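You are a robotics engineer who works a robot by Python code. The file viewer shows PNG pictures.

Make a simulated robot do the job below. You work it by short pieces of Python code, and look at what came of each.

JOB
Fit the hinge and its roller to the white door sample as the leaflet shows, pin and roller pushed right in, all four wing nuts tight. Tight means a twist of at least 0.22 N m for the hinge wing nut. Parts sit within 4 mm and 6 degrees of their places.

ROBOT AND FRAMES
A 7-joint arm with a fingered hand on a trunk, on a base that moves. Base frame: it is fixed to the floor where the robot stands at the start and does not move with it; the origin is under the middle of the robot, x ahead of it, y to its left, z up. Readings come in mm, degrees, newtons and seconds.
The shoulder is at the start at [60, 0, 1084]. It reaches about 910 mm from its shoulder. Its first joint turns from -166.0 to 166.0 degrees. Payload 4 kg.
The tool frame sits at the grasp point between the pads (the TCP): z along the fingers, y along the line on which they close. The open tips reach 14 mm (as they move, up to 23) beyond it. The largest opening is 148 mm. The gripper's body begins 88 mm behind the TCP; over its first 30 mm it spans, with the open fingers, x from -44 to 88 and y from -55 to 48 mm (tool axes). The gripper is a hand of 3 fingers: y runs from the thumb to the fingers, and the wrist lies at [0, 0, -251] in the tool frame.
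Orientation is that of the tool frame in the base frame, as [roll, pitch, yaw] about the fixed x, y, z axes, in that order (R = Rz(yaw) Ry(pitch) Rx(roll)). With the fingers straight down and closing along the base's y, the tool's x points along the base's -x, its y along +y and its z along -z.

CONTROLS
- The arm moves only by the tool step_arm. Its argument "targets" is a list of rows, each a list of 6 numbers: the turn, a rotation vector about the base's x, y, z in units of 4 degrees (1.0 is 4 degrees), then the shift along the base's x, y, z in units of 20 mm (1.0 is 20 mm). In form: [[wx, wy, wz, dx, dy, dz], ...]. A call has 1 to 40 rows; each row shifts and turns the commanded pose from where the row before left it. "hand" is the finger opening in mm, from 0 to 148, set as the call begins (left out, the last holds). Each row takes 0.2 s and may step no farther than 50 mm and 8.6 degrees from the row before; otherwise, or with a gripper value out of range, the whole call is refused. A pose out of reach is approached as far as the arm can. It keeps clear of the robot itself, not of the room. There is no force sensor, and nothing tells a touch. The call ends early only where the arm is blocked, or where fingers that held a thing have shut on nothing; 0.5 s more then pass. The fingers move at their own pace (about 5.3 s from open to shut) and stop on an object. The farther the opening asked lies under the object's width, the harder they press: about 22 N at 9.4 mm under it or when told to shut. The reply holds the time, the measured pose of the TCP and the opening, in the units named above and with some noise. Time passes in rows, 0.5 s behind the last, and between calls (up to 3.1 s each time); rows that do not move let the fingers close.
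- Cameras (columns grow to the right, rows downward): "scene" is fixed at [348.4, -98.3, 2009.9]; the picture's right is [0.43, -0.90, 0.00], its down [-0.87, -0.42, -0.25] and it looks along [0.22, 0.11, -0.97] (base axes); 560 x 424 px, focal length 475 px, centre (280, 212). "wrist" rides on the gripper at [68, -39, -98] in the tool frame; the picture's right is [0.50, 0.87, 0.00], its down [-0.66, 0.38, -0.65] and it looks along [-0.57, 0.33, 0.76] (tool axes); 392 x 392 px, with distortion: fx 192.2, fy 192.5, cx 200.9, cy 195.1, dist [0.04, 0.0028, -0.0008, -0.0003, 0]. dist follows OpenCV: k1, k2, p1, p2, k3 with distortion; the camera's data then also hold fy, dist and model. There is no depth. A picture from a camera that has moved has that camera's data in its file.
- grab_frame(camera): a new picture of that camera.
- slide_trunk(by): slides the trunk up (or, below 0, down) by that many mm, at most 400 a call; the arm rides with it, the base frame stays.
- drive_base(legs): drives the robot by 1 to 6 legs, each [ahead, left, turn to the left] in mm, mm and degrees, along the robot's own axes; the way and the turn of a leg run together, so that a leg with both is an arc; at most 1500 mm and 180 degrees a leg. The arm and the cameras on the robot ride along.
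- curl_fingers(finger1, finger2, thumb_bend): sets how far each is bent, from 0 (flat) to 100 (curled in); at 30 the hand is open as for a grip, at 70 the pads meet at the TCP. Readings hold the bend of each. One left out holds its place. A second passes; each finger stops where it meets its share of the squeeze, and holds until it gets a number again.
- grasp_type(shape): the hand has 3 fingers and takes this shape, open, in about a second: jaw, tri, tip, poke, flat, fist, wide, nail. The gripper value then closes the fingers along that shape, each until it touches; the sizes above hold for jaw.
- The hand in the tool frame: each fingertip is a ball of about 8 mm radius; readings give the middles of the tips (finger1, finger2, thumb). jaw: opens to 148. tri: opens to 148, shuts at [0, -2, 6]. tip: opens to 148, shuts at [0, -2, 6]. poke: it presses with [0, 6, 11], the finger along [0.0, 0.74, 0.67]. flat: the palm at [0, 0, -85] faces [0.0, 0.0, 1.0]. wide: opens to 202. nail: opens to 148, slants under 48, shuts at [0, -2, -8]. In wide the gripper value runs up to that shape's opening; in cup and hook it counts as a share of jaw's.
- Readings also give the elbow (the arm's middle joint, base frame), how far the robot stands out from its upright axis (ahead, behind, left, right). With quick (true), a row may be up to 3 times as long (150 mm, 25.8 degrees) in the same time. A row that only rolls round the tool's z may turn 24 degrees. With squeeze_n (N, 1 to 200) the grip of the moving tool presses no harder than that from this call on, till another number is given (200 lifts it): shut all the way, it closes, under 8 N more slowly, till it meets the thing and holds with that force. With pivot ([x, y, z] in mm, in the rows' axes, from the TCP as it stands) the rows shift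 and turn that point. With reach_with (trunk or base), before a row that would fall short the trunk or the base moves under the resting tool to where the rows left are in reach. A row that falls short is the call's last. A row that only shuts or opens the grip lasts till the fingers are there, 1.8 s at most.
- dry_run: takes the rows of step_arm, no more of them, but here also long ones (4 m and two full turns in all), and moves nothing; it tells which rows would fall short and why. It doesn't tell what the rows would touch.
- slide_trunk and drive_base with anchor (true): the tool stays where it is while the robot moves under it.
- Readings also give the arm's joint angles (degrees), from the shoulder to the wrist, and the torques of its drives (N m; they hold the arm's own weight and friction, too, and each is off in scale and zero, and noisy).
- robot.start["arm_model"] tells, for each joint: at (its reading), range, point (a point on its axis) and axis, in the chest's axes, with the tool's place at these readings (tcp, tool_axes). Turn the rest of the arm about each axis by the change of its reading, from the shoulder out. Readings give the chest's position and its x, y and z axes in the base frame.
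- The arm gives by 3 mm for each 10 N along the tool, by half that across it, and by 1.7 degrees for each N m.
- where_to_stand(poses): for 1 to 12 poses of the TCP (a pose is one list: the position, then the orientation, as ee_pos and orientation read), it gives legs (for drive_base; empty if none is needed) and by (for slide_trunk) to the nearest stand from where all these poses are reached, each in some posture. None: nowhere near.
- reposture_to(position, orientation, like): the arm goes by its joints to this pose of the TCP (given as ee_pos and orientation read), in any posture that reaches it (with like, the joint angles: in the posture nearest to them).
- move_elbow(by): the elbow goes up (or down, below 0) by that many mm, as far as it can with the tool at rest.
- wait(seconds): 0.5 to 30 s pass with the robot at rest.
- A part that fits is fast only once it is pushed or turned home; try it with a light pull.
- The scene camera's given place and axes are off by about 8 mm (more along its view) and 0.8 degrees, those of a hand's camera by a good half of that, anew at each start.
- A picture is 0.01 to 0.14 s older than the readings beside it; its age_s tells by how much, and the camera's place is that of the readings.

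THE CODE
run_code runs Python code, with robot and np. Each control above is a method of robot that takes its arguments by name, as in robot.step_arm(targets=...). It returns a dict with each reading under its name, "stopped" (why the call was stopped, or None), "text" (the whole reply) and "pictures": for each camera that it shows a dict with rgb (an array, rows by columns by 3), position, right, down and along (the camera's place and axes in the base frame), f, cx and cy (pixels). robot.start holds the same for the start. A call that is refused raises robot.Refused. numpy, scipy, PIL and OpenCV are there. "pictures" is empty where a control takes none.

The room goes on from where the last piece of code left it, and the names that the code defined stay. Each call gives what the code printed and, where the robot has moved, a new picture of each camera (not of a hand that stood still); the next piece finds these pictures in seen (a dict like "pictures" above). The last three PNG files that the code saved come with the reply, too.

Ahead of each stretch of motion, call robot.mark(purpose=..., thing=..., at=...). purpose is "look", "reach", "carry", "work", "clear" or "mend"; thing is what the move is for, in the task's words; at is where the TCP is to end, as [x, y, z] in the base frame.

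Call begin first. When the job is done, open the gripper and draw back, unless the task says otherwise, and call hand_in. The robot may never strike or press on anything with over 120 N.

Request:
begin()

```text
The code runs in /workdir/runs/start0.
time: 0.0
ee_pos: [255.7, -223.6, 1205.2]
orientation: [-180.0, 0.0, 179.9]
finger_gap: 147.8
shape: jaw
bend: [30.0, 30.0, 30.0]
fingertips: [[71.1, 40.8, 5.8], [-70.6, 40.9, 5.2], [0.3, -81.3, 5.2]]
joint angles: [22.5, -11.7, -21.5, 101.2, -4.3, 89.7, -133.7]
joint torques: [-0.06, -6.25, 0.58, -9.43, -0.01, -0.03, -0.05]
elbow: [22.5, 0.6, 1422.6]
trunk travel left (down, up): [-519.0, 71.0]
robot x, y, heading: [1.7, 0.1, -0.4]
stands out: [337.0, 285.0, 312.0, 315.0]
chest position: [-0.5, -0.9, 1085.1]
chest axes: [[1.0, 0.0, 0.0], [0.0, 1.0, 0.0], [0.0, 0.0, 1.0]]
at 0 s; pictures: scene, wrist
```

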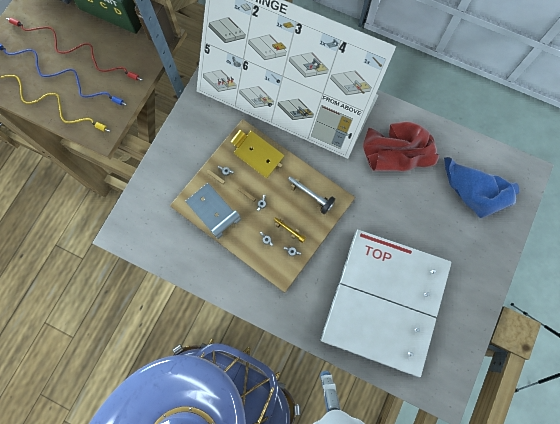

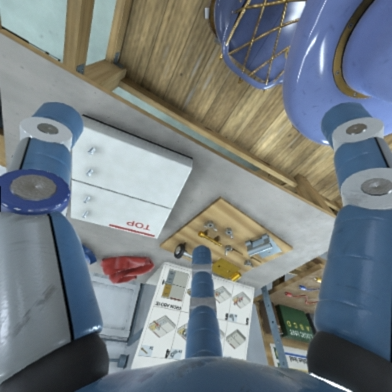

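```python
import cv2, json
from PIL import Image
s=robot.start
print(s.keys())
for k,v in s['pictures'].items():
    print(k,{a:b for a,b in v.items() if a!='rgb'})
print(s['arm_model'])
def crop(img,x0,y0,x1,y1,sc,name):
    c=img[y0:y1,x0:x1]
    c=cv2.resize(c,None,fx=sc,fy=sc,interpolation=cv2.INTER_CUBIC)
    Image.fromarray(np.clip(c,0,255).astype(np.uint8)).save(name)
ims=[robot.grab_frame(camera='scene') for i in range(8)]
print(ims[0].keys())
S=np.mean([i['pictures']['scene']['rgb'].astype(float) for i in ims],0)
crop(S,185,0,405,170,5,'a.png')
crop(S,160,110,370,300,5,'b.png')
crop(S,310,215,470,390,5,'c.png')
```

```text
dict_keys(['stopped', 'text', 'time', 'ee_pos', 'orientation', 'finger_gap', 'shape', 'bend', 'fingertips', 'joint angles', 'joint torques', 'elbow', 'trunk travel left (down, up)', 'robot x, y, heading', 'stands out', 'chest position', 'chest axes', 'pictures', 'arm_model'])
scene {'position': array([ 348.4,  -98.3, 2009.9]), 'right': array([ 0.433 , -0.9014,  0.    ]), 'down': array([-0.8733, -0.4195, -0.2477]), 'along': array([ 0.2233,  0.1072, -0.9688]), 'f': 475.4, 'cx': 280.0, 'cy': 212.0, 'age_s': 0.082}
wrist {'position': array([ 186.9, -265.2, 1303.4]), 'right': array([-5.008e-01,  8.656e-01,  6.000e-04]), 'down': array([0.6552, 0.3786, 0.6537]), 'along': array([ 0.5656,  0.3278, -0.7567]), 'f': 192.2, 'cx': 200.9, 'cy': 195.1, 'fy': 192.5, 'dist': array([ 0.04  ,  0.0028, -0.0008, -0.0003,  0.    ]), 'model': 'radial', 'age_s': 0.038}
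{'at': [22.55, -11.73, -21.54, 101.21, -4.28, 89.71, -133.67], 'range': [[-164.0, 164.0], [-84.0, 118.0], [-147.0, 147.0], [2.0, 147.0], [-164.0, 164.0], [-115.0, 115.0], [-172.0, 172.0]], 'point': [[60.0, 0.0, -161.7], [60.0, 0.0, 0.2], [41.1, 7.8, 99.1], [22.4, 1.1, 336.7], [95.5, -72.5, 372.6], [254.6, -224.3, 371.5], [254.6, -224.3, 301.5]], 'axis': [[0.0, 0.0, -1.0], [0.3835, 0.9235, 0.0], [-0.1877, 0.0779, 0.9791], [0.6888, 0.7211, 0.0747], [0.7234, -0.6904, -0.0049], [0.6904, 0.7234, 0.0001], [0.0001, 0.0, -1.0]], 'slides': [False, False, False, False, False, False, False], 'tcp': [254.6, -224.3, 120.8], 'tool_axes': [[-1.0, -0.0001, -0.0001], [-0.0001, 1.0, 0.0], [0.0001, 0.0, -1.0]]}
dict_keys(['stopped', 'text', 'taken', 'pictures'])
at 0 s; pictures: a.png, b.png, c.png
```

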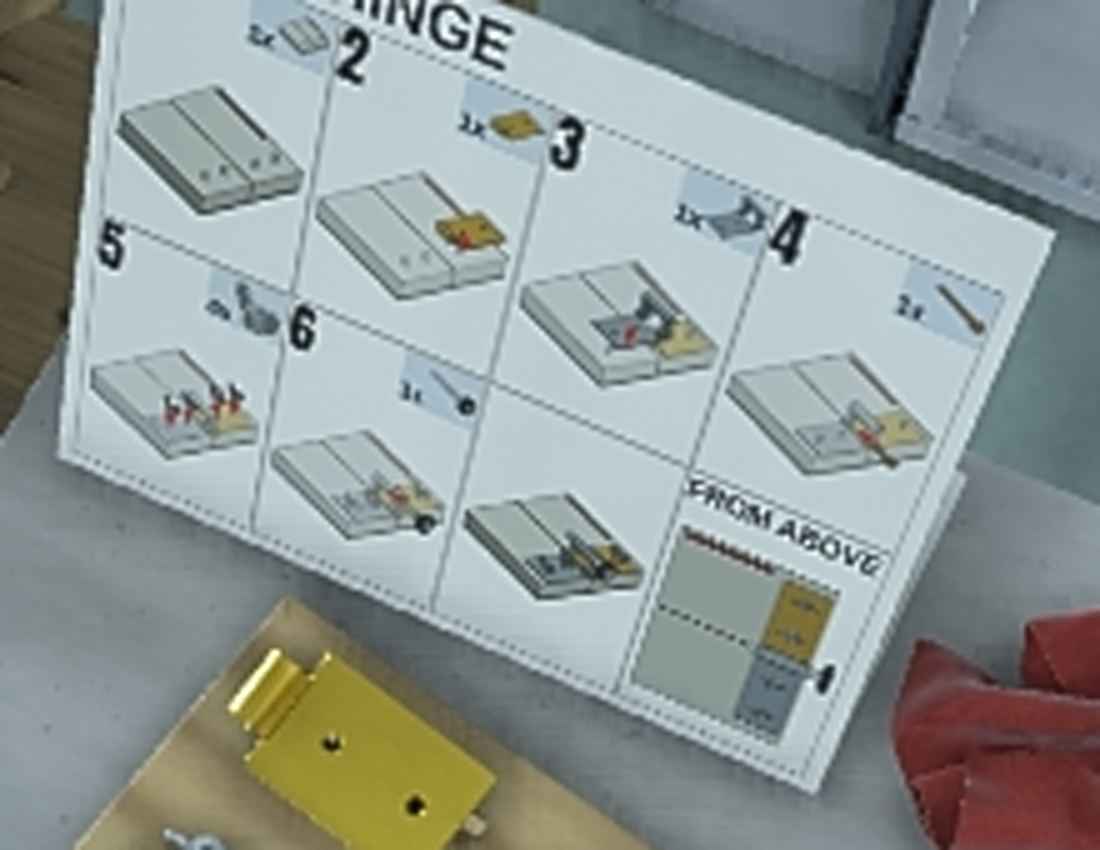

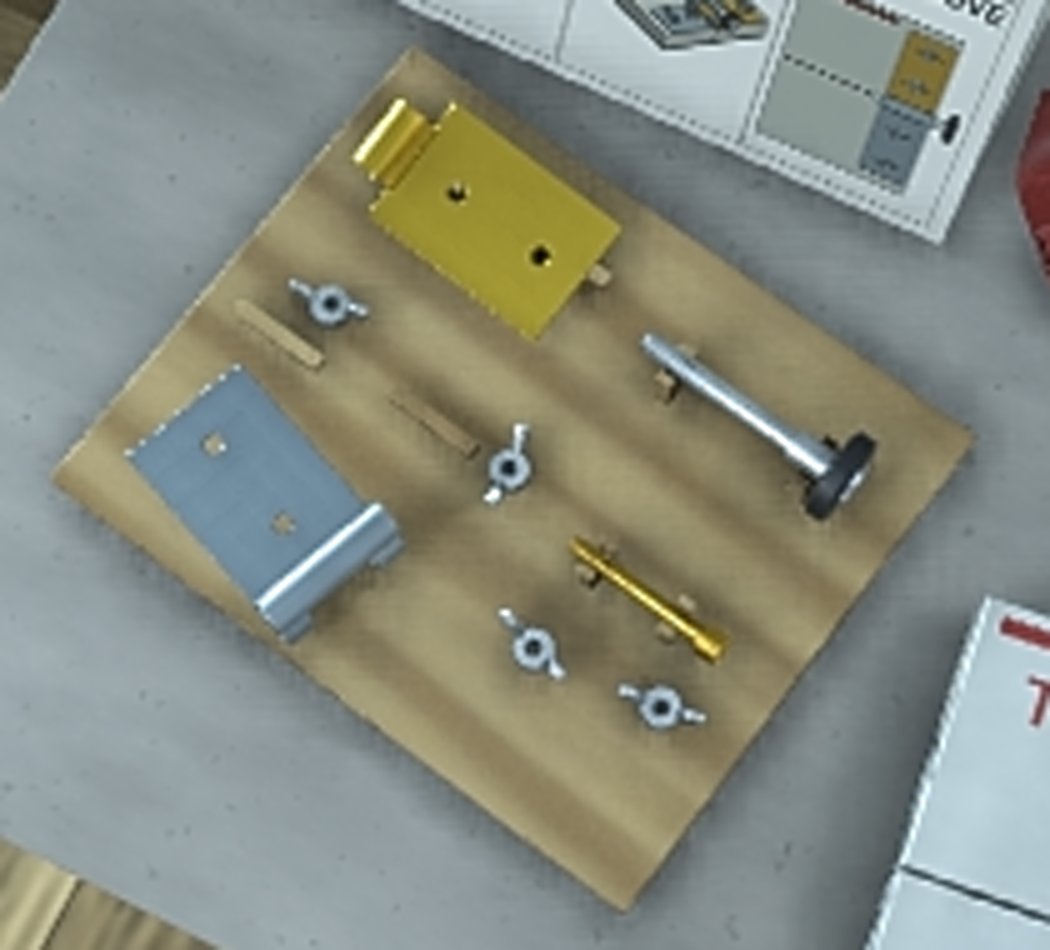

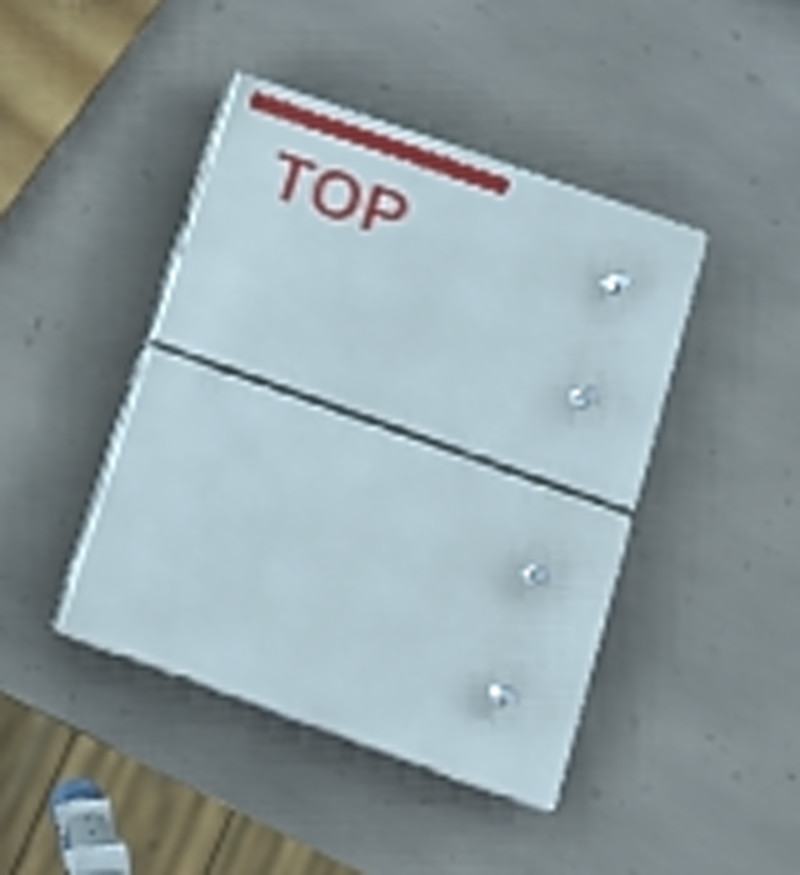

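```python
from scipy.spatial.transform import Rotation as Rot
from scipy.optimize import least_squares
np.set_printoptions(precision=2,suppress=True,linewidth=150)
def grab(cam,n=8):
    ims=[robot.grab_frame(camera=cam)['pictures'][cam] for i in range(n)]
    d=dict(ims[-1]); d['rgb']=np.mean([i['rgb'].astype(float) for i in ims],0)
    for k in ['position','right','down','along']:
        d[k]=np.mean([i[k] for i in ims],0)
    d['sd']=np.std([i['position'] for i in ims],0)
    return d
S0=grab('scene',24); W0=grab('wrist',16)
print(W0['sd'],W0['position'])
print(ims[0]['text'],ims[0]['taken'])
crop(W0['rgb'],60,100,300,392,4,'a.png')
# rectify leaflet
src=np.float32([[185+60/5,460/5],[185+815/5,795/5],[185+1055/5,232/5],[185+110/5,-135/5]])
dst=np.float32([[0,900],[1400,900],[1400,0],[0,0]])
Hm=cv2.getPerspectiveTransform(src,dst)
L=cv2.warpPerspective(S0['rgb'],Hm,(1400,900),flags=cv2.INTER_LANCZOS4)
Image.fromarray(np.clip(L,0,255).astype(np.uint8)).save('b.png')
```

```text
[0. 0. 0.] [ 186.9 -265.2 1303.4]
taken
at 0 s; pictures: a.png, b.png
```

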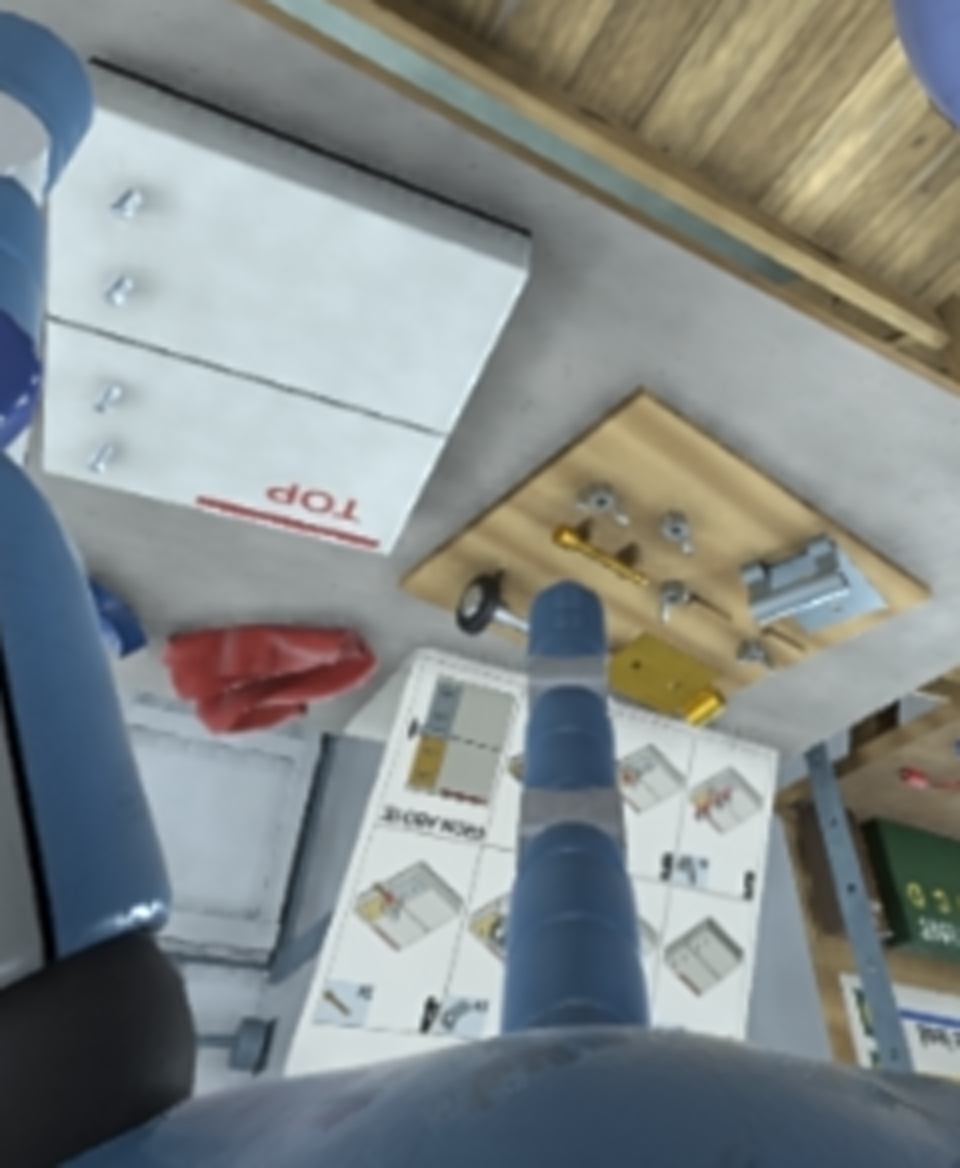

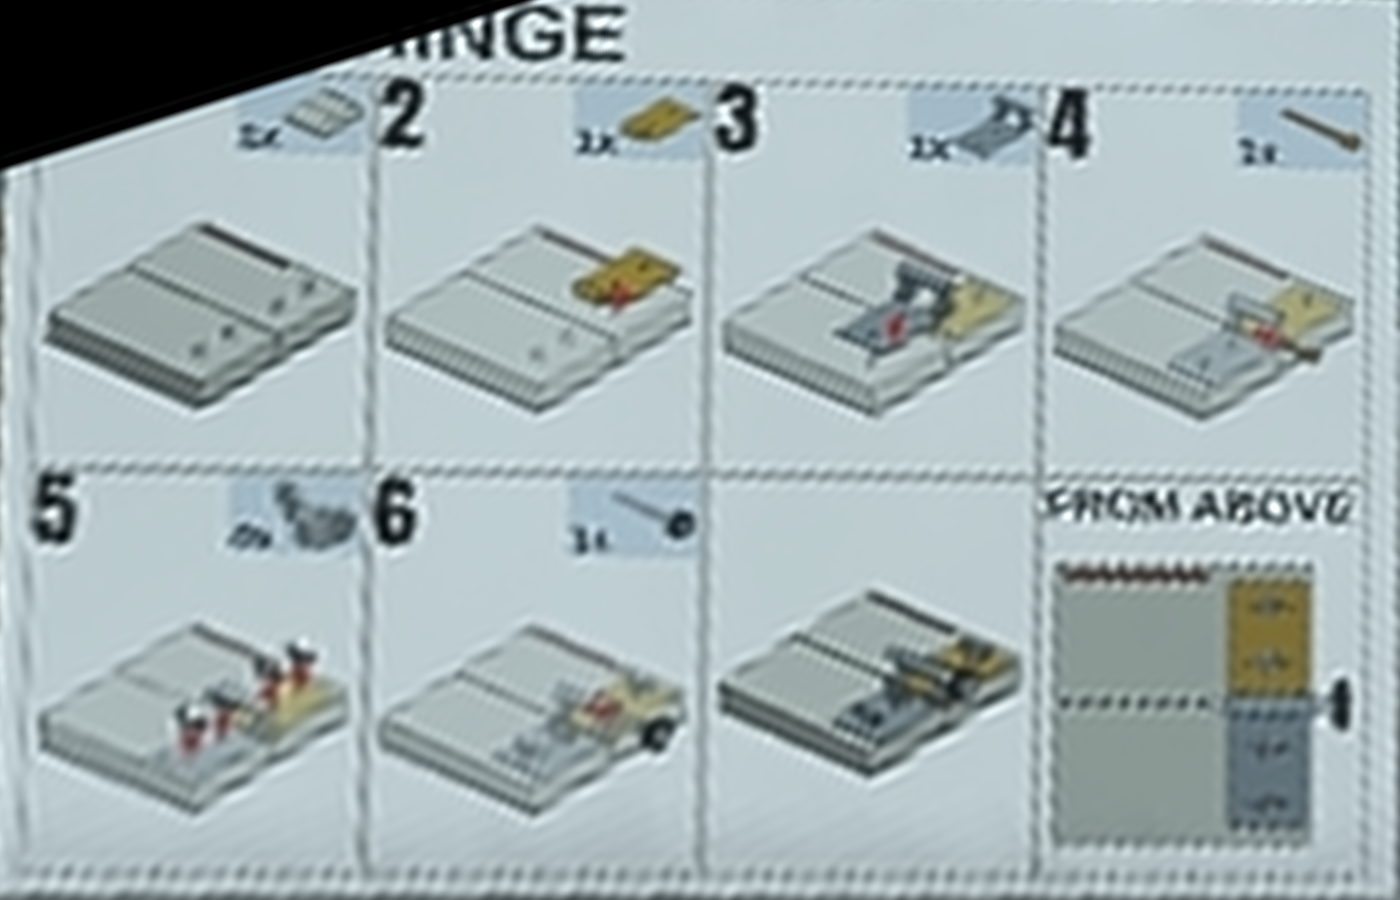

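```python
def uv(X,Y,x0,y0,sc): return np.array([x0+(X+.5)/sc-.5,y0+(Y+.5)/sc-.5])
def camR(c):
    M=np.array([c['right'],c['down'],c['along']]).T
    U,_,Vt=np.linalg.svd(M); return U@Vt
def ray(c,p):
    K=np.array([[c['f'],0,c['cx']],[0,c.get('fy',c['f']),c['cy']],[0,0,1.]])
    q=cv2.undistortPoints(np.array([[p]],float),K,np.array(c.get('dist',np.zeros(5)),float))[0,0]
    d=camR(c)@np.array([q[0],q[1],1]); return np.array(c['position'],float),d/np.linalg.norm(d)
def proj(c,P):
    P=np.atleast_2d(P); q=(P-c['position'])@camR(c)
    x=q[:,0]/q[:,2]; y=q[:,1]/q[:,2]
    k1,k2,p1,p2,k3=c.get('dist',np.zeros(5)); r2=x*x+y*y; g=1+k1*r2+k2*r2*r2
    xd=x*g+2*p1*x*y+p2*(r2+2*x*x); yd=y*g+p1*(r2+2*y*y)+2*p2*x*y
    return np.stack([c['f']*xd+c['cx'],c.get('fy',c['f'])*yd+c['cy']],1)
def onz(c,p,z):
    o,d=ray(c,p); return o+d*(z-o[2])/d[2]
def tri(rs):
    A=np.zeros((3,3));b=np.zeros(3)
    for o,d in rs:
        M=np.eye(3)-np.outer(d,d);A+=M;b+=M@o
    P=np.linalg.solve(A,b); return P,np.array([np.linalg.norm(np.cross(P-o,d)) for o,d in rs])
cS=lambda X,Y:uv(X,Y,310,215,5); bS=lambda X,Y:uv(X,Y,160,110,5); aW=lambda X,Y:uv(X,Y,60,100,4)
pairs={'dTL':(cS(238,72),aW(388,553)),'dTR':(cS(708,234),aW(45,470)),'dBL':(cS(56,627),aW(527,265)),'sL':(cS(152,343),aW(445,435)),'sR':(cS(633,513),aW(48,318)),
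'st1':(cS(614,283),aW(100,460)),'st2':(cS(581,397),aW(108,398)),'st3':(cS(534,574),aW(120,290)),'st4':(cS(500,694),aW(128,203)),
'bd1':(bS(625,912),aW(643,390)),'bd2':(bS(973,435),aW(402,583)),'bd3':(bS(50,478),aW(930,595)),
'n1':(bS(660,708),aW(600,502)),'n2':(bS(534,648),aW(676,528)),'n3':(bS(509,467),aW(676,598)),'n4':(bS(329,304),aW(752,652)),
'bh2':(bS(540,256),aW(637,665)),'pinhead':(bS(712,648),aW(565,538)),'wheel':(bS(840,476),aW(480,603))}
for k,(a,b) in pairs.items():
    print(k,*tri([ray(S0,a),ray(W0,b)]))
```

```text
dTL [ 624.26 -153.91  979.75] [1.54 1.54]
dTR [ 646.79 -364.99  980.69] [3.27 3.27]
dBL [ 373.04 -180.06  980.02] [1.02 1.02]
sL [ 498.04 -167.84  982.7 ] [1.42 1.42]
sR [ 521.42 -377.48  982.57] [3.49 3.49]
st1 [ 606.26 -334.66  991.87] [1.85 1.85]
st2 [ 555.43 -339.7   989.99] [2.12 2.12]
st3 [ 478.93 -347.64  989.72] [3.13 3.13]
st4 [ 428.23 -352.6   989.88] [3.2 3.2]
bd1 [432.38 -68.61 951.22] [0.58 0.58]
bd2 [ 701.08 -118.5   945.77] [1.95 1.95]
bd3 [500.05 255.34 946.08] [3.19 3.19]
n1 [519.46 -45.11 965.57] [0.34 0.34]
n2 [520.1   17.79 961.89] [0.17 0.17]
n3 [589.93  65.88 962.36] [0.96 0.96]
n4 [627.9  175.72 955.96] [1.89 1.89]
bh2 [689.47  97.41 960.5 ] [0.29 0.29]
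pinhead [551.29 -54.5  977.76] [0.25 0.25]
wheel [646.63 -72.52 979.86] [1. 1.]
at 0 s; pictures: none, as the robot has not moved
```

```python
def ortho(c,xr,yr,z,sc,name=None,grid=20):
    # picture: up=+x, right=-y
    H=int((xr[1]-xr[0])*sc);W=int((yr[1]-yr[0])*sc)
    X,Y=np.meshgrid(xr[1]-np.arange(H)/sc,yr[1]-np.arange(W)/sc,indexing='ij')
    p=proj(c,np.stack([X.ravel(),Y.ravel(),np.full(X.size,z)],1)).reshape(H,W,2).astype(np.float32)
    im=cv2.remap(np.asarray(c['rgb'],np.float32),p[...,0],p[...,1],cv2.INTER_CUBIC)
    im=np.clip(im,0,255).astype(np.uint8).copy()
    if grid:
        for x in np.arange(np.ceil(xr[0]/grid)*grid,xr[1],grid):
            r=int(round((xr[1]-x)*sc)); cv2.putText(im,'%d'%x,(0,r+4),0,0.4,(255,0,0),1)
            for y in np.arange(np.ceil(yr[0]/grid)*grid,yr[1],grid):
                cc=int(round((yr[1]-y)*sc)); cv2.drawMarker(im,(cc,r),(255,0,0),0,5,1)
        for y in np.arange(np.ceil(yr[0]/grid)*grid,yr[1],grid):
            cc=int(round((yr[1]-y)*sc)); cv2.putText(im,'%d'%y,(cc-12,12),0,0.4,(255,0,0),1)
    if name: Image.fromarray(im).save(name)
    return im
ortho(S0,(440,780),(-130,270),962,3,'a.png')
ortho(W0,(440,780),(-130,270),962,3,'b.png')
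crop(W0['rgb'],165,210,290,290,9,'c.png')
for n,p,z in [('br c1',bS(452,103),961),('br c2',bS(621,230),961),('br c3',bS(537,339),961),('br c4',bS(370,210),961),('h1',bS(457,192),961),('h2',bS(540,256),961),('k1',bS(408,103),968),('k2',bS(362,165),968),
 ('st c1',bS(238,366),955),('st c2',bS(126,456),955),('sh1',bS(213,445),955),('sh2',bS(284,523),955),('t1',bS(382,508),985),('t2',bS(265,612),985),
 ('pin tip',bS(573,543),977),('pin head',bS(720,654),977),('rol tip',bS(645,341),979),('rol end',bS(858,488),979)]:
    print(n,onz(S0,p,z))
```

```text
br c1 [740.5  169.29 961.  ]
br c2 [717.25  68.94 961.  ]
br c3 [651.78  80.87 961.  ]
br c4 [675.13 179.77 961.  ]
h1 [700.97 146.9  961.  ]
h2 [689.13  97.55 961.  ]
k1 [728.86 186.28 968.  ]
k2 [691.42 191.57 968.  ]
st c1 [581.4  201.51 955.  ]
st c2 [520.56 227.72 955.  ]
sh1 [542.57 194.05 955.  ]
sh2 [523.85 147.35 955.  ]
t1 [543.86 104.22 985.  ]
t2 [479.4  129.21 985.  ]
pin tip [567.95  21.51 977.  ]
pin head [550.66 -59.01 977.  ]
rol tip [667.04  32.97 979.  ]
rol end [645.77 -82.95 979.  ]
at 0 s; pictures: a.png, b.png, c.png
```

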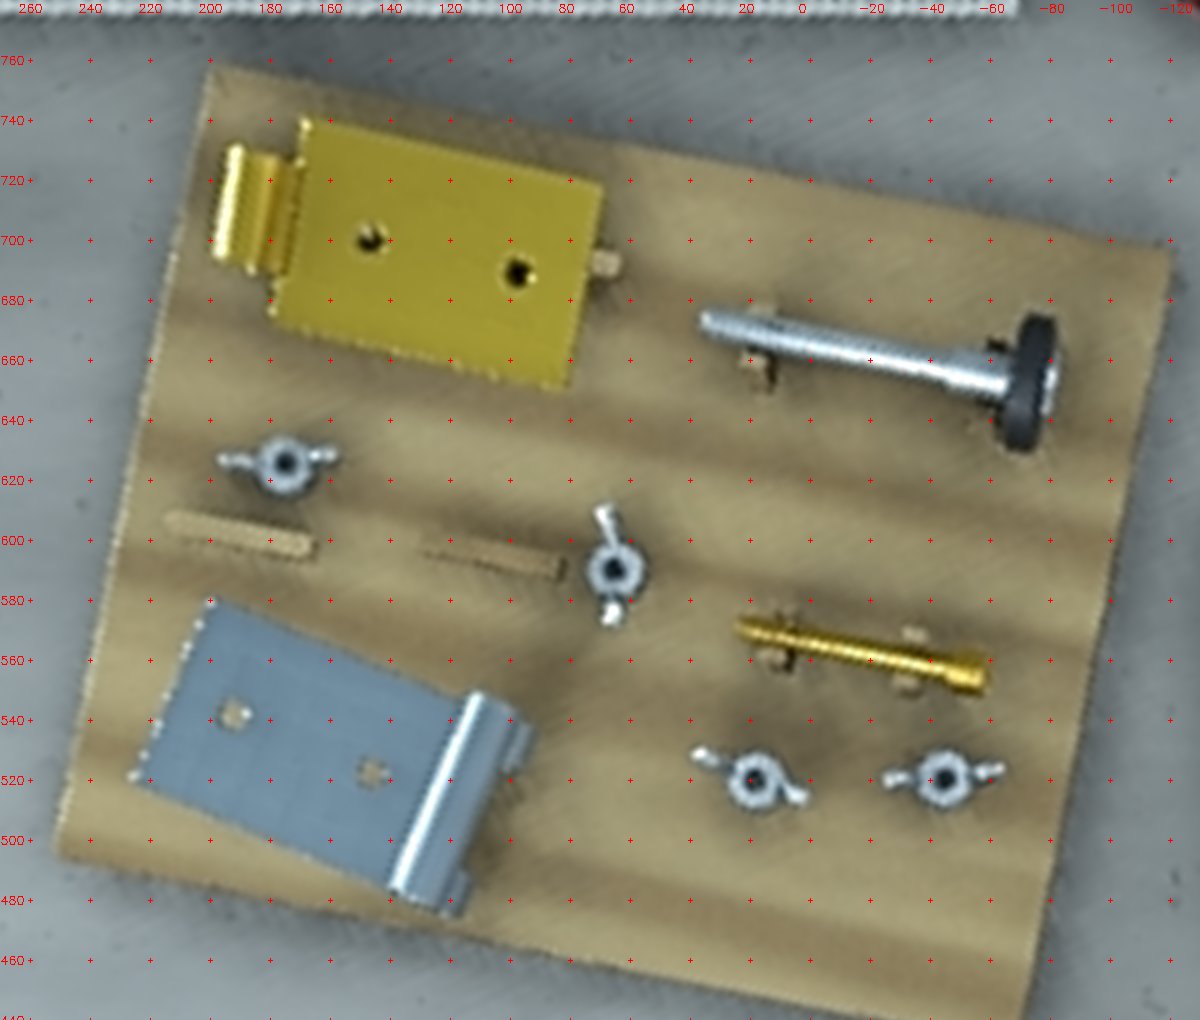

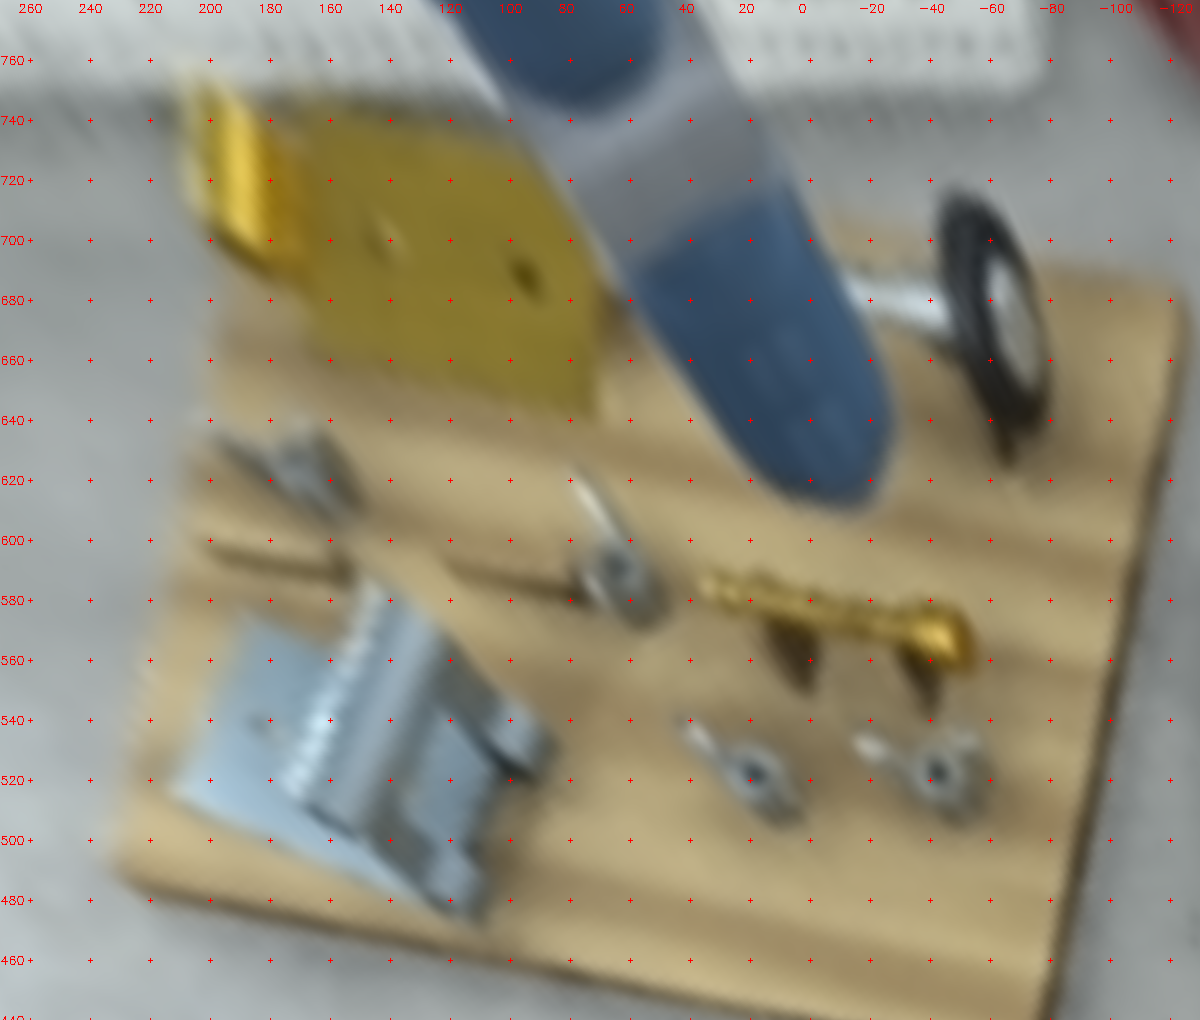

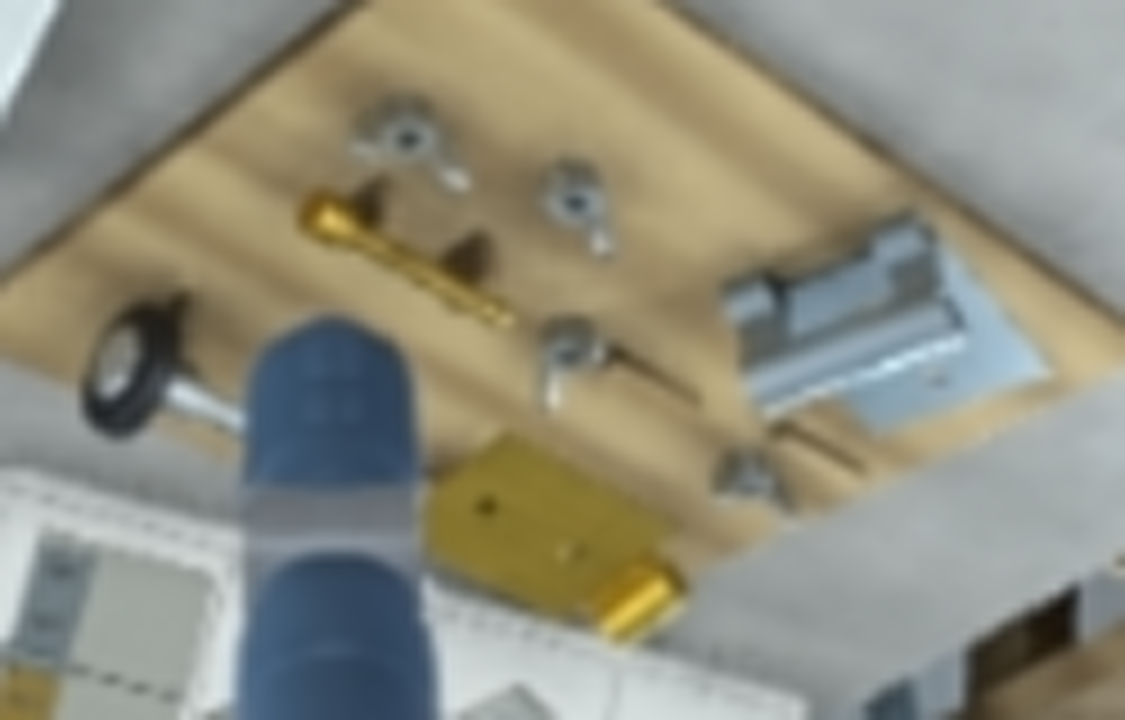

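```python
for n,p in [('tab NL',(93,243)),('tab near',(440,410)),('tab FR',(552,162)),('leaf BL',(197,92)),('leaf BR',(348,159))]:
    print(n,onz(S0,p,938))
print('leaflet TR', tri([ray(S0,uv(1055,232,185,0,5)),ray(W0,aW(283,1085))]))
print('leaflet BR', tri([ray(S0,uv(815,795,185,0,5)),ray(W0,aW(418,650))]))
print('leaflet BL', tri([ray(S0,uv(60,460,185,0,5)),ray(W0,aW(778,752))]))
for yaw in [180,90,0,-90]:
    r=robot.where_to_stand(poses=[[694,115,975,180,0,yaw],[694,115,1050,180,0,yaw],[590,-335,1000,180,0,yaw],[430,-352,1000,180,0,yaw],[525,-470,1000,180,0,yaw],[606,-335,1060,180,0,yaw]])
    print(r['text'])
r=robot.dry_run(targets=[[0,0,0,(694-256)/20,(115+224)/20,(1050-1205)/20],[0,0,0,0,0,-75/20]])
print(r)
crop(S0['rgb'],60,280,420,424,3,'a.png')
crop(W0['rgb'],0,0,392,392,3,'b.png')
```

```text
tab NL [344.08 374.47 938.  ]
tab near [ 353.7  -469.13  938.  ]
tab FR [ 988.38 -512.6   938.  ]
leaf BL [783.79 339.88 938.  ]
leaf BR [784.11 -69.76 938.  ]
leaflet TR (array([ 928.34,  -66.16, 1201.88]), array([0.56, 0.56]))
leaflet BR (array([780.11, -68.68, 948.96]), array([0.12, 0.12]))
leaflet BL (array([783.45, 337.85, 943.31]), array([1.8, 1.8]))
legs: [[300.0, -75.0, 0.0]]
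by: -100.0
legs: [[300.0, -75.0, 0.0]]
by: -100.0
legs: [[300.0, -75.0, 0.0]]
by: -100.0
legs: [[300.0, -75.0, 0.0]]
by: -100.0
{'stopped': None, 'text': 'would fall short: row 1, 2 (row 1: the arm is stretched; short by 20.0 mm and 0.0 degrees; another posture of the arm reaches the last pose; with reach_with the robot looks for a place from which the rows are in reach)\nfingertips at the last pose, as now bent (base frame): [[622.0, 156.0, 969.0], [764.0, 156.0, 969.0], [693.0, 33.0, 969.0]]', 'would fall short': 'row 1, 2 (row 1: the arm is stretched; short by 20.0 mm and 0.0 degrees; another posture of the arm reaches the last pose; with reach_with the robot looks for a place from which the rows are in reach)', 'fingertips at the last pose, as now bent (base frame)': [[622.0, 156.0, 969.0], [764.0, 156.0, 969.0], [693.0, 33.0, 969.0]], 'pictures': {}}
at 0 s; pictures: scene, wrist, a.png, b.png
```

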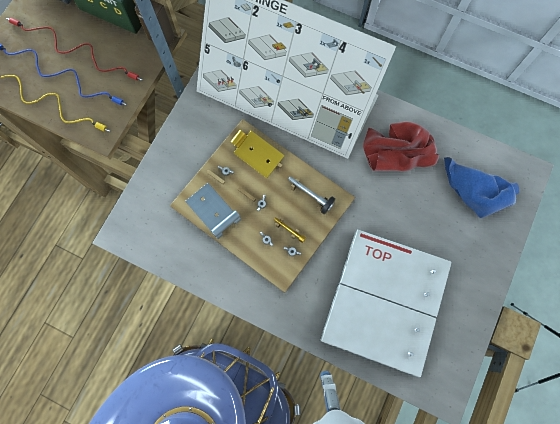

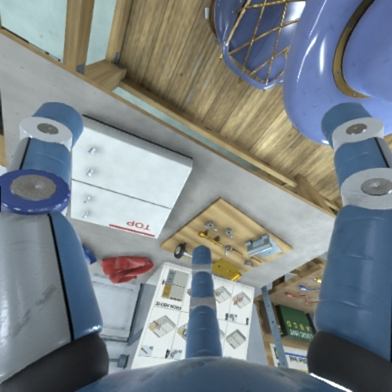

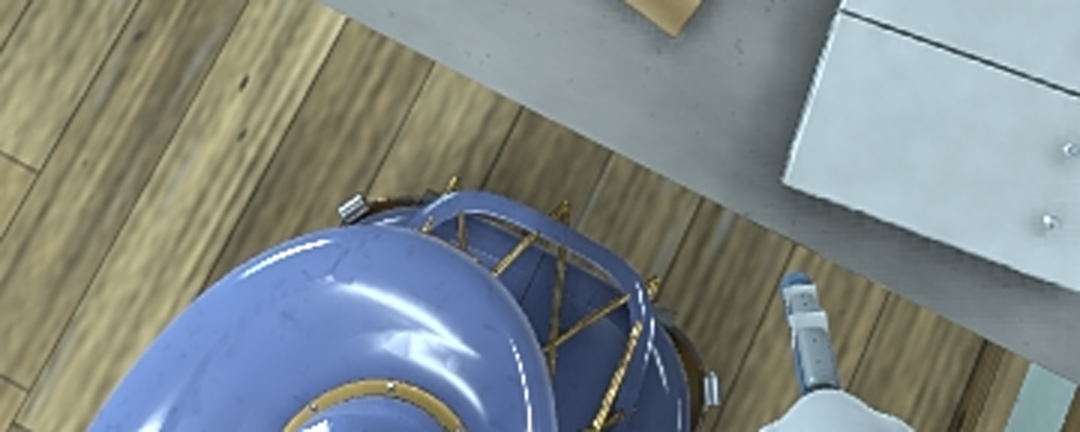

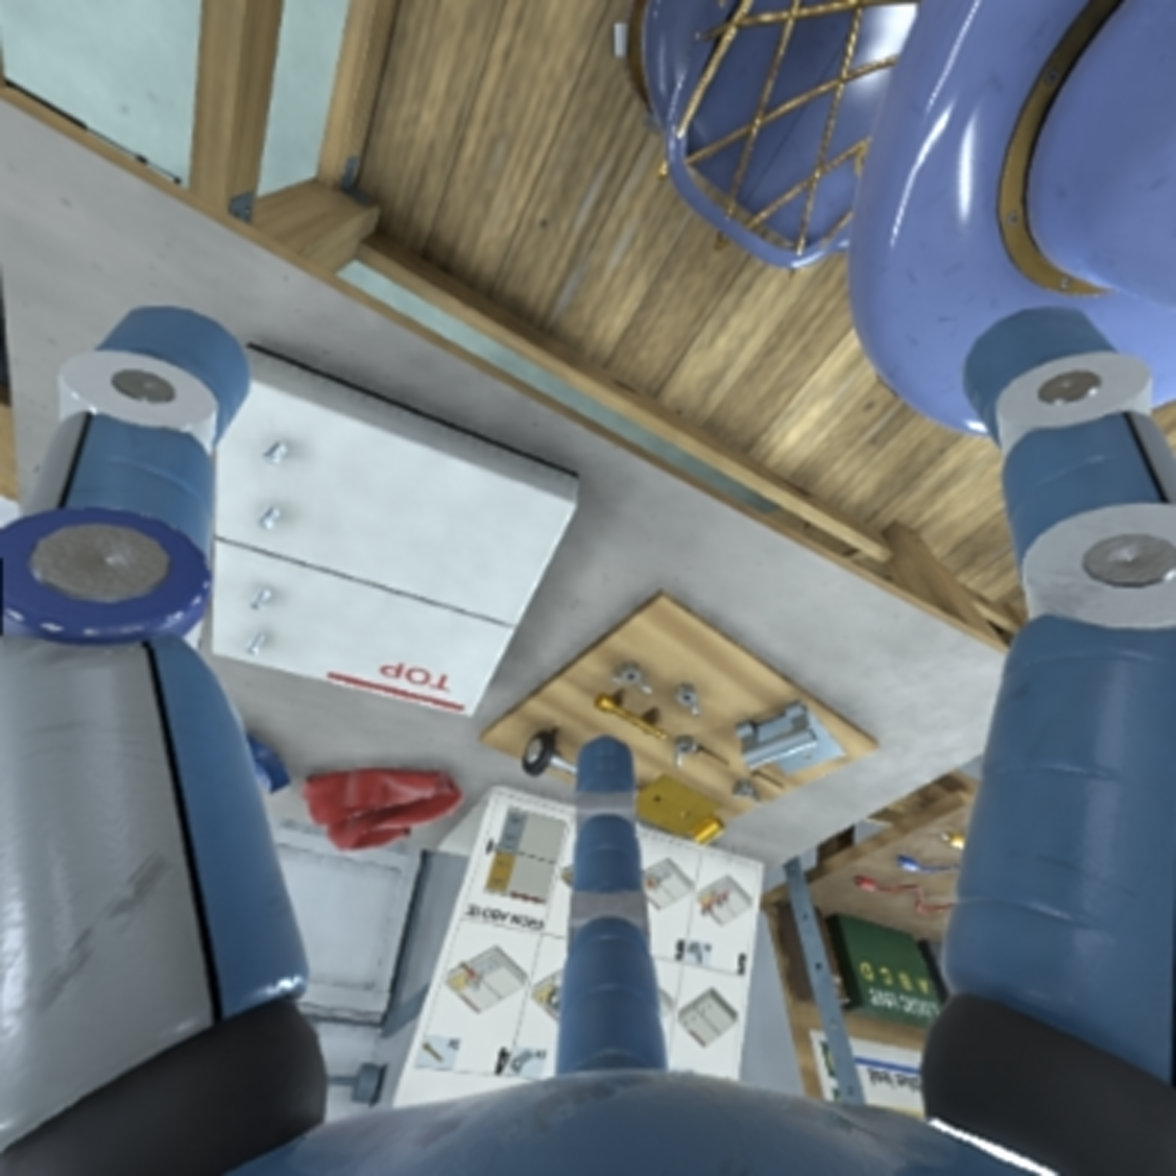

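```python
LOG=[]
def show(r):
    print({k:r.get(k) for k in ['stopped','time','ee_pos','orientation','finger_gap','bend','fingertips','joint angles','joint torques','chest position']})
robot.mark(purpose='reach',thing='brass hinge leaf',at=[694,120,965])
r=robot.drive_base(legs=[[85,-50,0]]); print(r['text']); LOG.append(r)
V={}
V[1]=grab('wrist',12); V[1]['r']=r
print({k:v for k,v in V[1].items() if k not in('rgb','r')})
```

```text
time: 1.4
ee_pos: [339.5, -276.3, 1203.8]
orientation: [-180.0, 0.0, 179.8]
finger_gap: 147.8
shape: jaw
bend: [30.0, 30.0, 30.0]
fingertips: [[71.1, 40.8, 5.8], [-70.6, 40.9, 5.2], [0.3, -81.3, 5.2]]
joint angles: [22.5, -11.7, -21.5, 101.2, -4.3, 89.7, -133.7]
joint torques: [-0.04, -6.07, 0.48, -9.53, 0.01, 0.02, -0.04]
elbow: [105.7, -49.5, 1418.2]
trunk travel left (down, up): [-519.0, 71.0]
robot x, y, heading: [86.2, -48.7, -0.2]
stands out: [338.0, 340.0, 312.0, 315.0]
chest position: [85.5, -50.6, 1084.3]
chest axes: [[1.0, -0.0019, -0.0004], [0.0019, 1.0, 0.0002], [0.0004, -0.0002, 1.0]]
{'position': array([ 271.3, -315.2, 1304. ]), 'right': array([-0.5 ,  0.87, -0.  ]), 'down': array([0.66, 0.38, 0.65]), 'along': array([ 0.57,  0.33, -0.76]), 'f': 192.2, 'cx': 200.9, 'cy': 195.1, 'fy': 192.5, 'dist': array([ 0.04,  0.  , -0.  , -0.  ,  0.  ]), 'model': 'radial', 'age_s': 0.03, 'sd': array([0., 0., 0.])}
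at 1 s; pictures: scene, wrist
```

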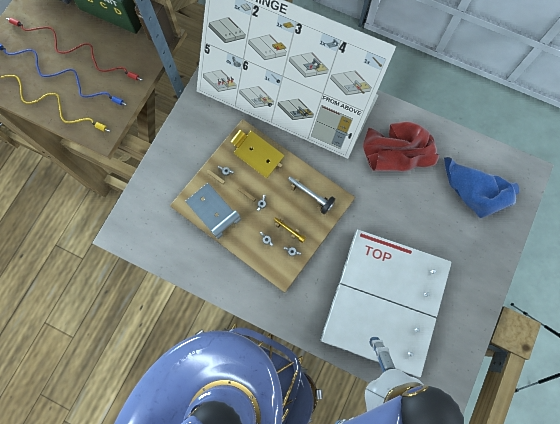

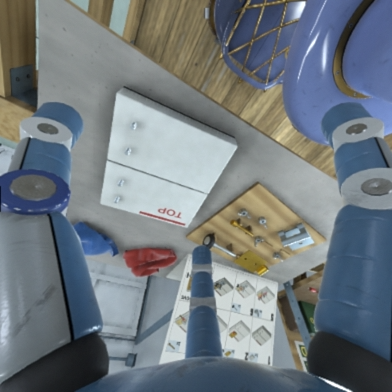

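```python
from scipy.interpolate import PchipInterpolator
cmd=np.array([339.6,-274.3,1204.8,180.0])   # x,y,z,yaw as commanded
def rows_for(wps,v=35.,w=8.0,ease=True):
    P=np.array([cmd]+[np.array(p,float) for p in wps])
    d=np.diff(P,axis=0); c=np.maximum(np.linalg.norm(d[:,:3],axis=1)/v,np.abs(d[:,3])/w)+1e-6
    t=np.r_[0,np.cumsum(c)]
    f=PchipInterpolator(t,P,axis=0)
    n=max(1,int(np.ceil(t[-1]*(1.25 if ease else 1)-1e-3)))
    while True:
        u=np.linspace(0,1,n+1)
        if ease and n>2: u=0.5*u+0.5*(3*u*u-2*u**3)
        D=np.diff(f(u*t[-1]),axis=0)
        if np.linalg.norm(D[:,:3],axis=1).max()<=49 and np.abs(D[:,3]).max()<=max(8.5,w): break
        n+=1
    return [[0,0,float(q[3]/4),float(q[0]/20),float(q[1]/20),float(q[2]/20)] for q in D]
def go(wps,v=35.,w=8.0,hand=None,pre=0,post=0,ease=True,quiet=False,**kw):
    global cmd
    if np.ndim(wps[0])==0: wps=[wps]
    rows=[[0.]*6]*pre+rows_for(wps,v,w,ease)+[[0.]*6]*post
    if hand is not None: kw['hand']=float(hand)
    r=robot.step_arm(targets=rows,**kw)
    cmd=np.array(wps[-1],float); r['cmd']=cmd.copy(); LOG.append(r)
    if not quiet or r['stopped']: rep(r,len(rows))
    return r
def rep(r,n=None):
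    print('rows',n,'t',r['time'],'stop',r['stopped'],'\n cmd',cmd,'ee',r['ee_pos'],r['orientation'],'gap',r['finger_gap'],'bend',r['bend'],'\n tips',r['fingertips'],'\n q',r['joint angles'],'tau',r['joint torques'])
    if 'wrist' in r['pictures']: print(' camtcp',*tcp_of(r['pictures']['wrist']))
# camera mount in tool frame from the start picture
R0=np.array(s['arm_model']['tool_axes']).T
Rc_t=R0.T@camR(W0); pc_t=np.array([68.1,-39.3,-98.3])
def Ttool(c):
    R=camR(c)@Rc_t.T; return R,np.array(c['position'])-R@pc_t
def tcp_of(c):
    R,p=Ttool(c); return p,Rot.from_matrix(R).as_euler('xyz',degrees=True)
def snap(n=10):
    k=max(V)+1; V[k]=grab('wrist',n); V[k]['r']=LOG[-1]; V[k]['cmd']=cmd.copy(); print('view',k); return k
V[0]=W0; V[0]['r']=s
print(Rc_t)
go([450,-165,1105,150],hand=120); snap()
go([570,-15,1060,112]); snap()
crop(V[2]['rgb'],0,0,392,392,3,'a.png'); crop(V[3]['rgb'],0,0,392,392,3,'b.png')
```

```text
[[ 0.5  -0.66 -0.57]
 [ 0.87  0.38  0.33]
 [-0.   -0.65  0.76]]
rows 7 t 3.4 stop None 
 cmd [ 450. -165. 1105.  150.] ee [448.6, -166.6, 1105.3] [-179.9, -0.1, 149.9] gap 119.0 bend [38.0, 38.0, 38.0] 
 tips [[58.2, 34.3, 5.7], [-57.6, 34.2, 6.5], [0.2, -67.5, 6.1]] 
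 q [16.2, -4.9, -4.4, 113.1, -0.4, 72.0, -80.3] tau [-0.43, -9.07, 0.19, -9.67, 0.0, 0.06, 0.0]
view 2
rows 8 t 5.4 stop None 
 cmd [ 570.  -15. 1060.  112.] ee [568.1, -15.0, 1059.8] [-179.9, 0.2, 112.1] gap 119.4 bend [38.0, 38.0, 38.0] 
 tips [[58.2, 34.3, 5.7], [-57.6, 34.2, 6.5], [0.2, -67.5, 6.1]] 
 q [0.7, 13.4, 6.8, 99.6, -1.9, 67.0, -15.7] tau [0.45, -16.52, 0.34, -8.87, 0.18, -0.01, -0.04]
view 3
at 5 s; pictures: scene, wrist, a.png, b.png
```

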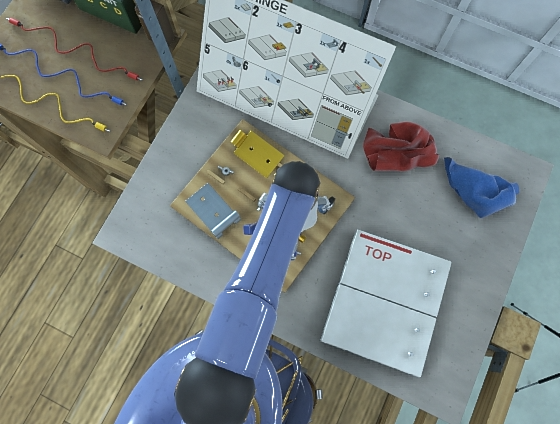

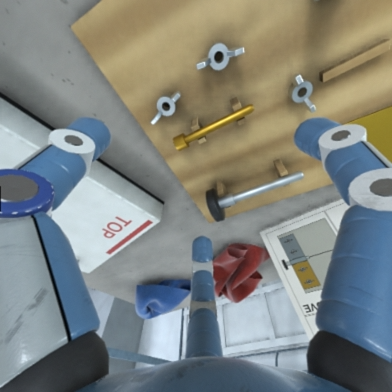

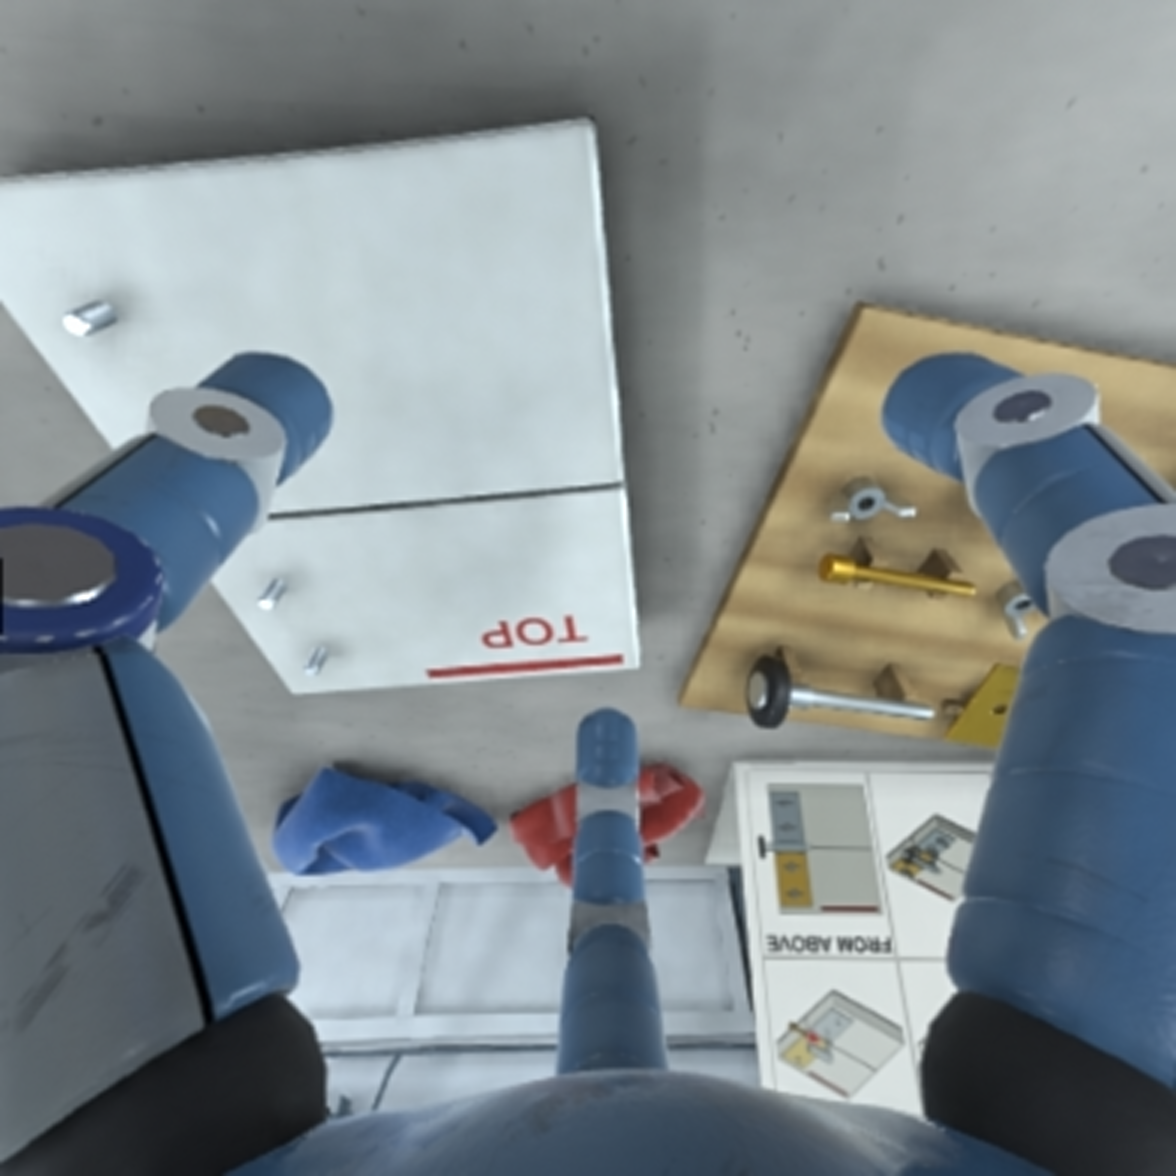

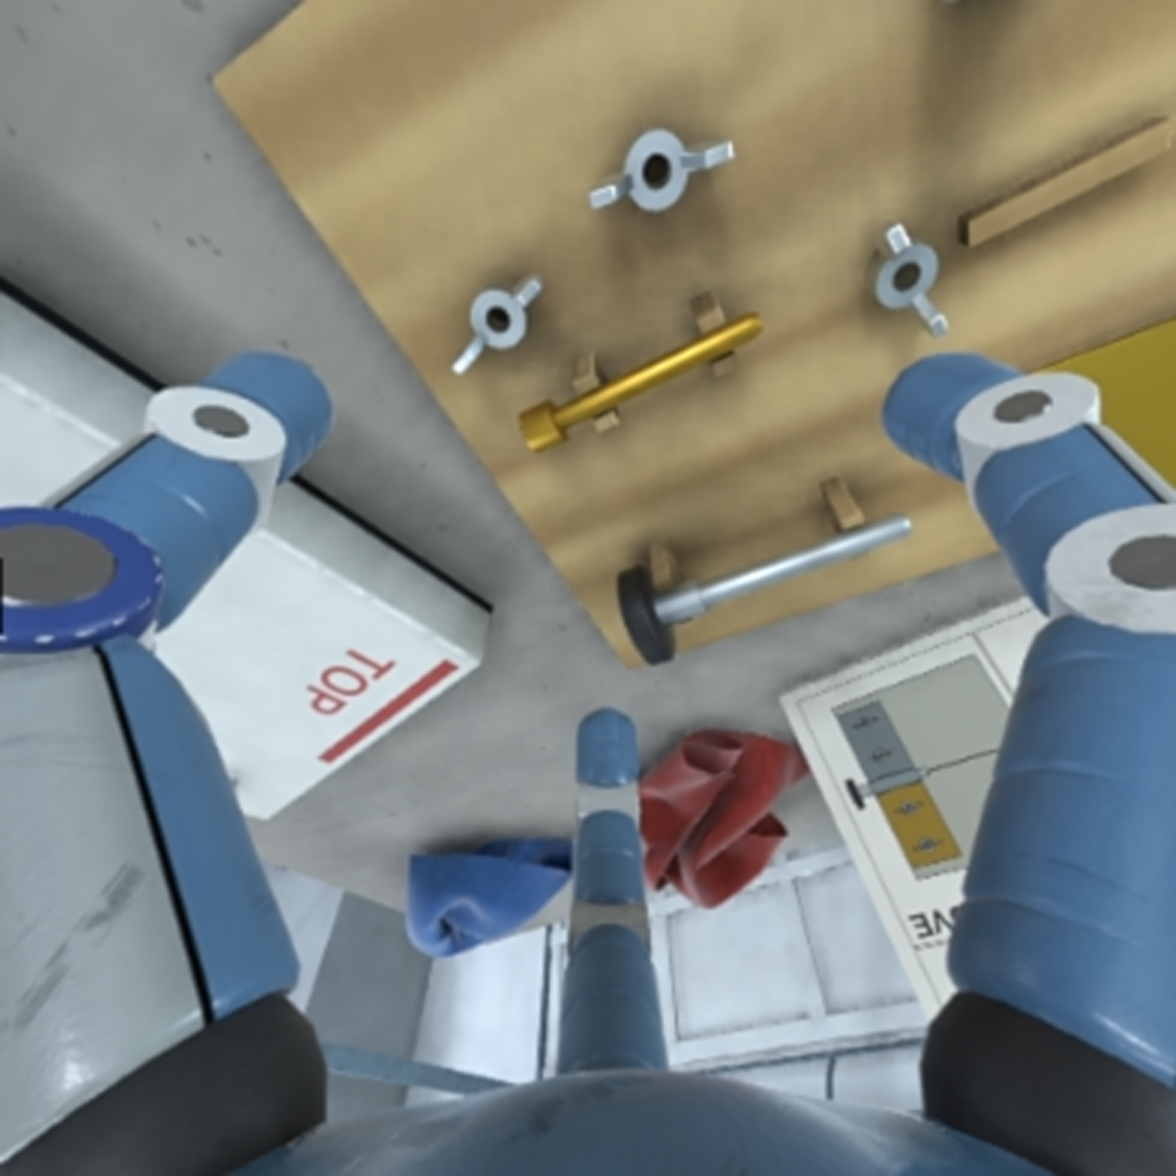

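```python
for k in sorted(V): print(k,*tcp_of(V[k]),V[k]['r']['ee_pos'],V[k].get('cmd'))
go([675,110,1030,79]); k=snap(); print(*tcp_of(V[k]))
crop(V[k]['rgb'],0,0,392,392,3,'a.png')
```

```text
0 [ 255.01 -225.89 1205.11] [-180.      0.01 -179.99] [255.7, -223.6, 1205.2] None
1 [ 339.46 -276.06 1205.68] [-179.92    0.03  179.98] [339.5, -276.3, 1203.8] None
2 [ 449.74 -167.92 1106.55] [-179.97   -0.11  149.74] [448.6, -166.6, 1105.3] [ 450. -165. 1105.  150.]
3 [ 570.26  -15.34 1060.64] [-179.98    0.21  112.12] [568.1, -15.0, 1059.8] [ 570.  -15. 1060.  112.]
rows 6 t 7.1 stop None 
 cmd [ 675.  110. 1030.   79.] ee [673.2, 109.0, 1029.4] [179.9, 0.1, 79.2] gap 119.4 bend [38.0, 38.0, 38.0] 
 tips [[58.2, 34.3, 5.7], [-57.6, 34.2, 6.5], [0.2, -67.5, 6.1]] 
 q [-14.9, 37.0, 3.4, 68.6, -2.3, 74.4, 29.0] tau [0.53, -24.86, 0.45, -9.0, 0.2, -0.04, -0.06]
view 4
[ 674.86  108.33 1029.21] [179.95   0.15  79.11]
at 7 s; pictures: scene, wrist, a.png
```

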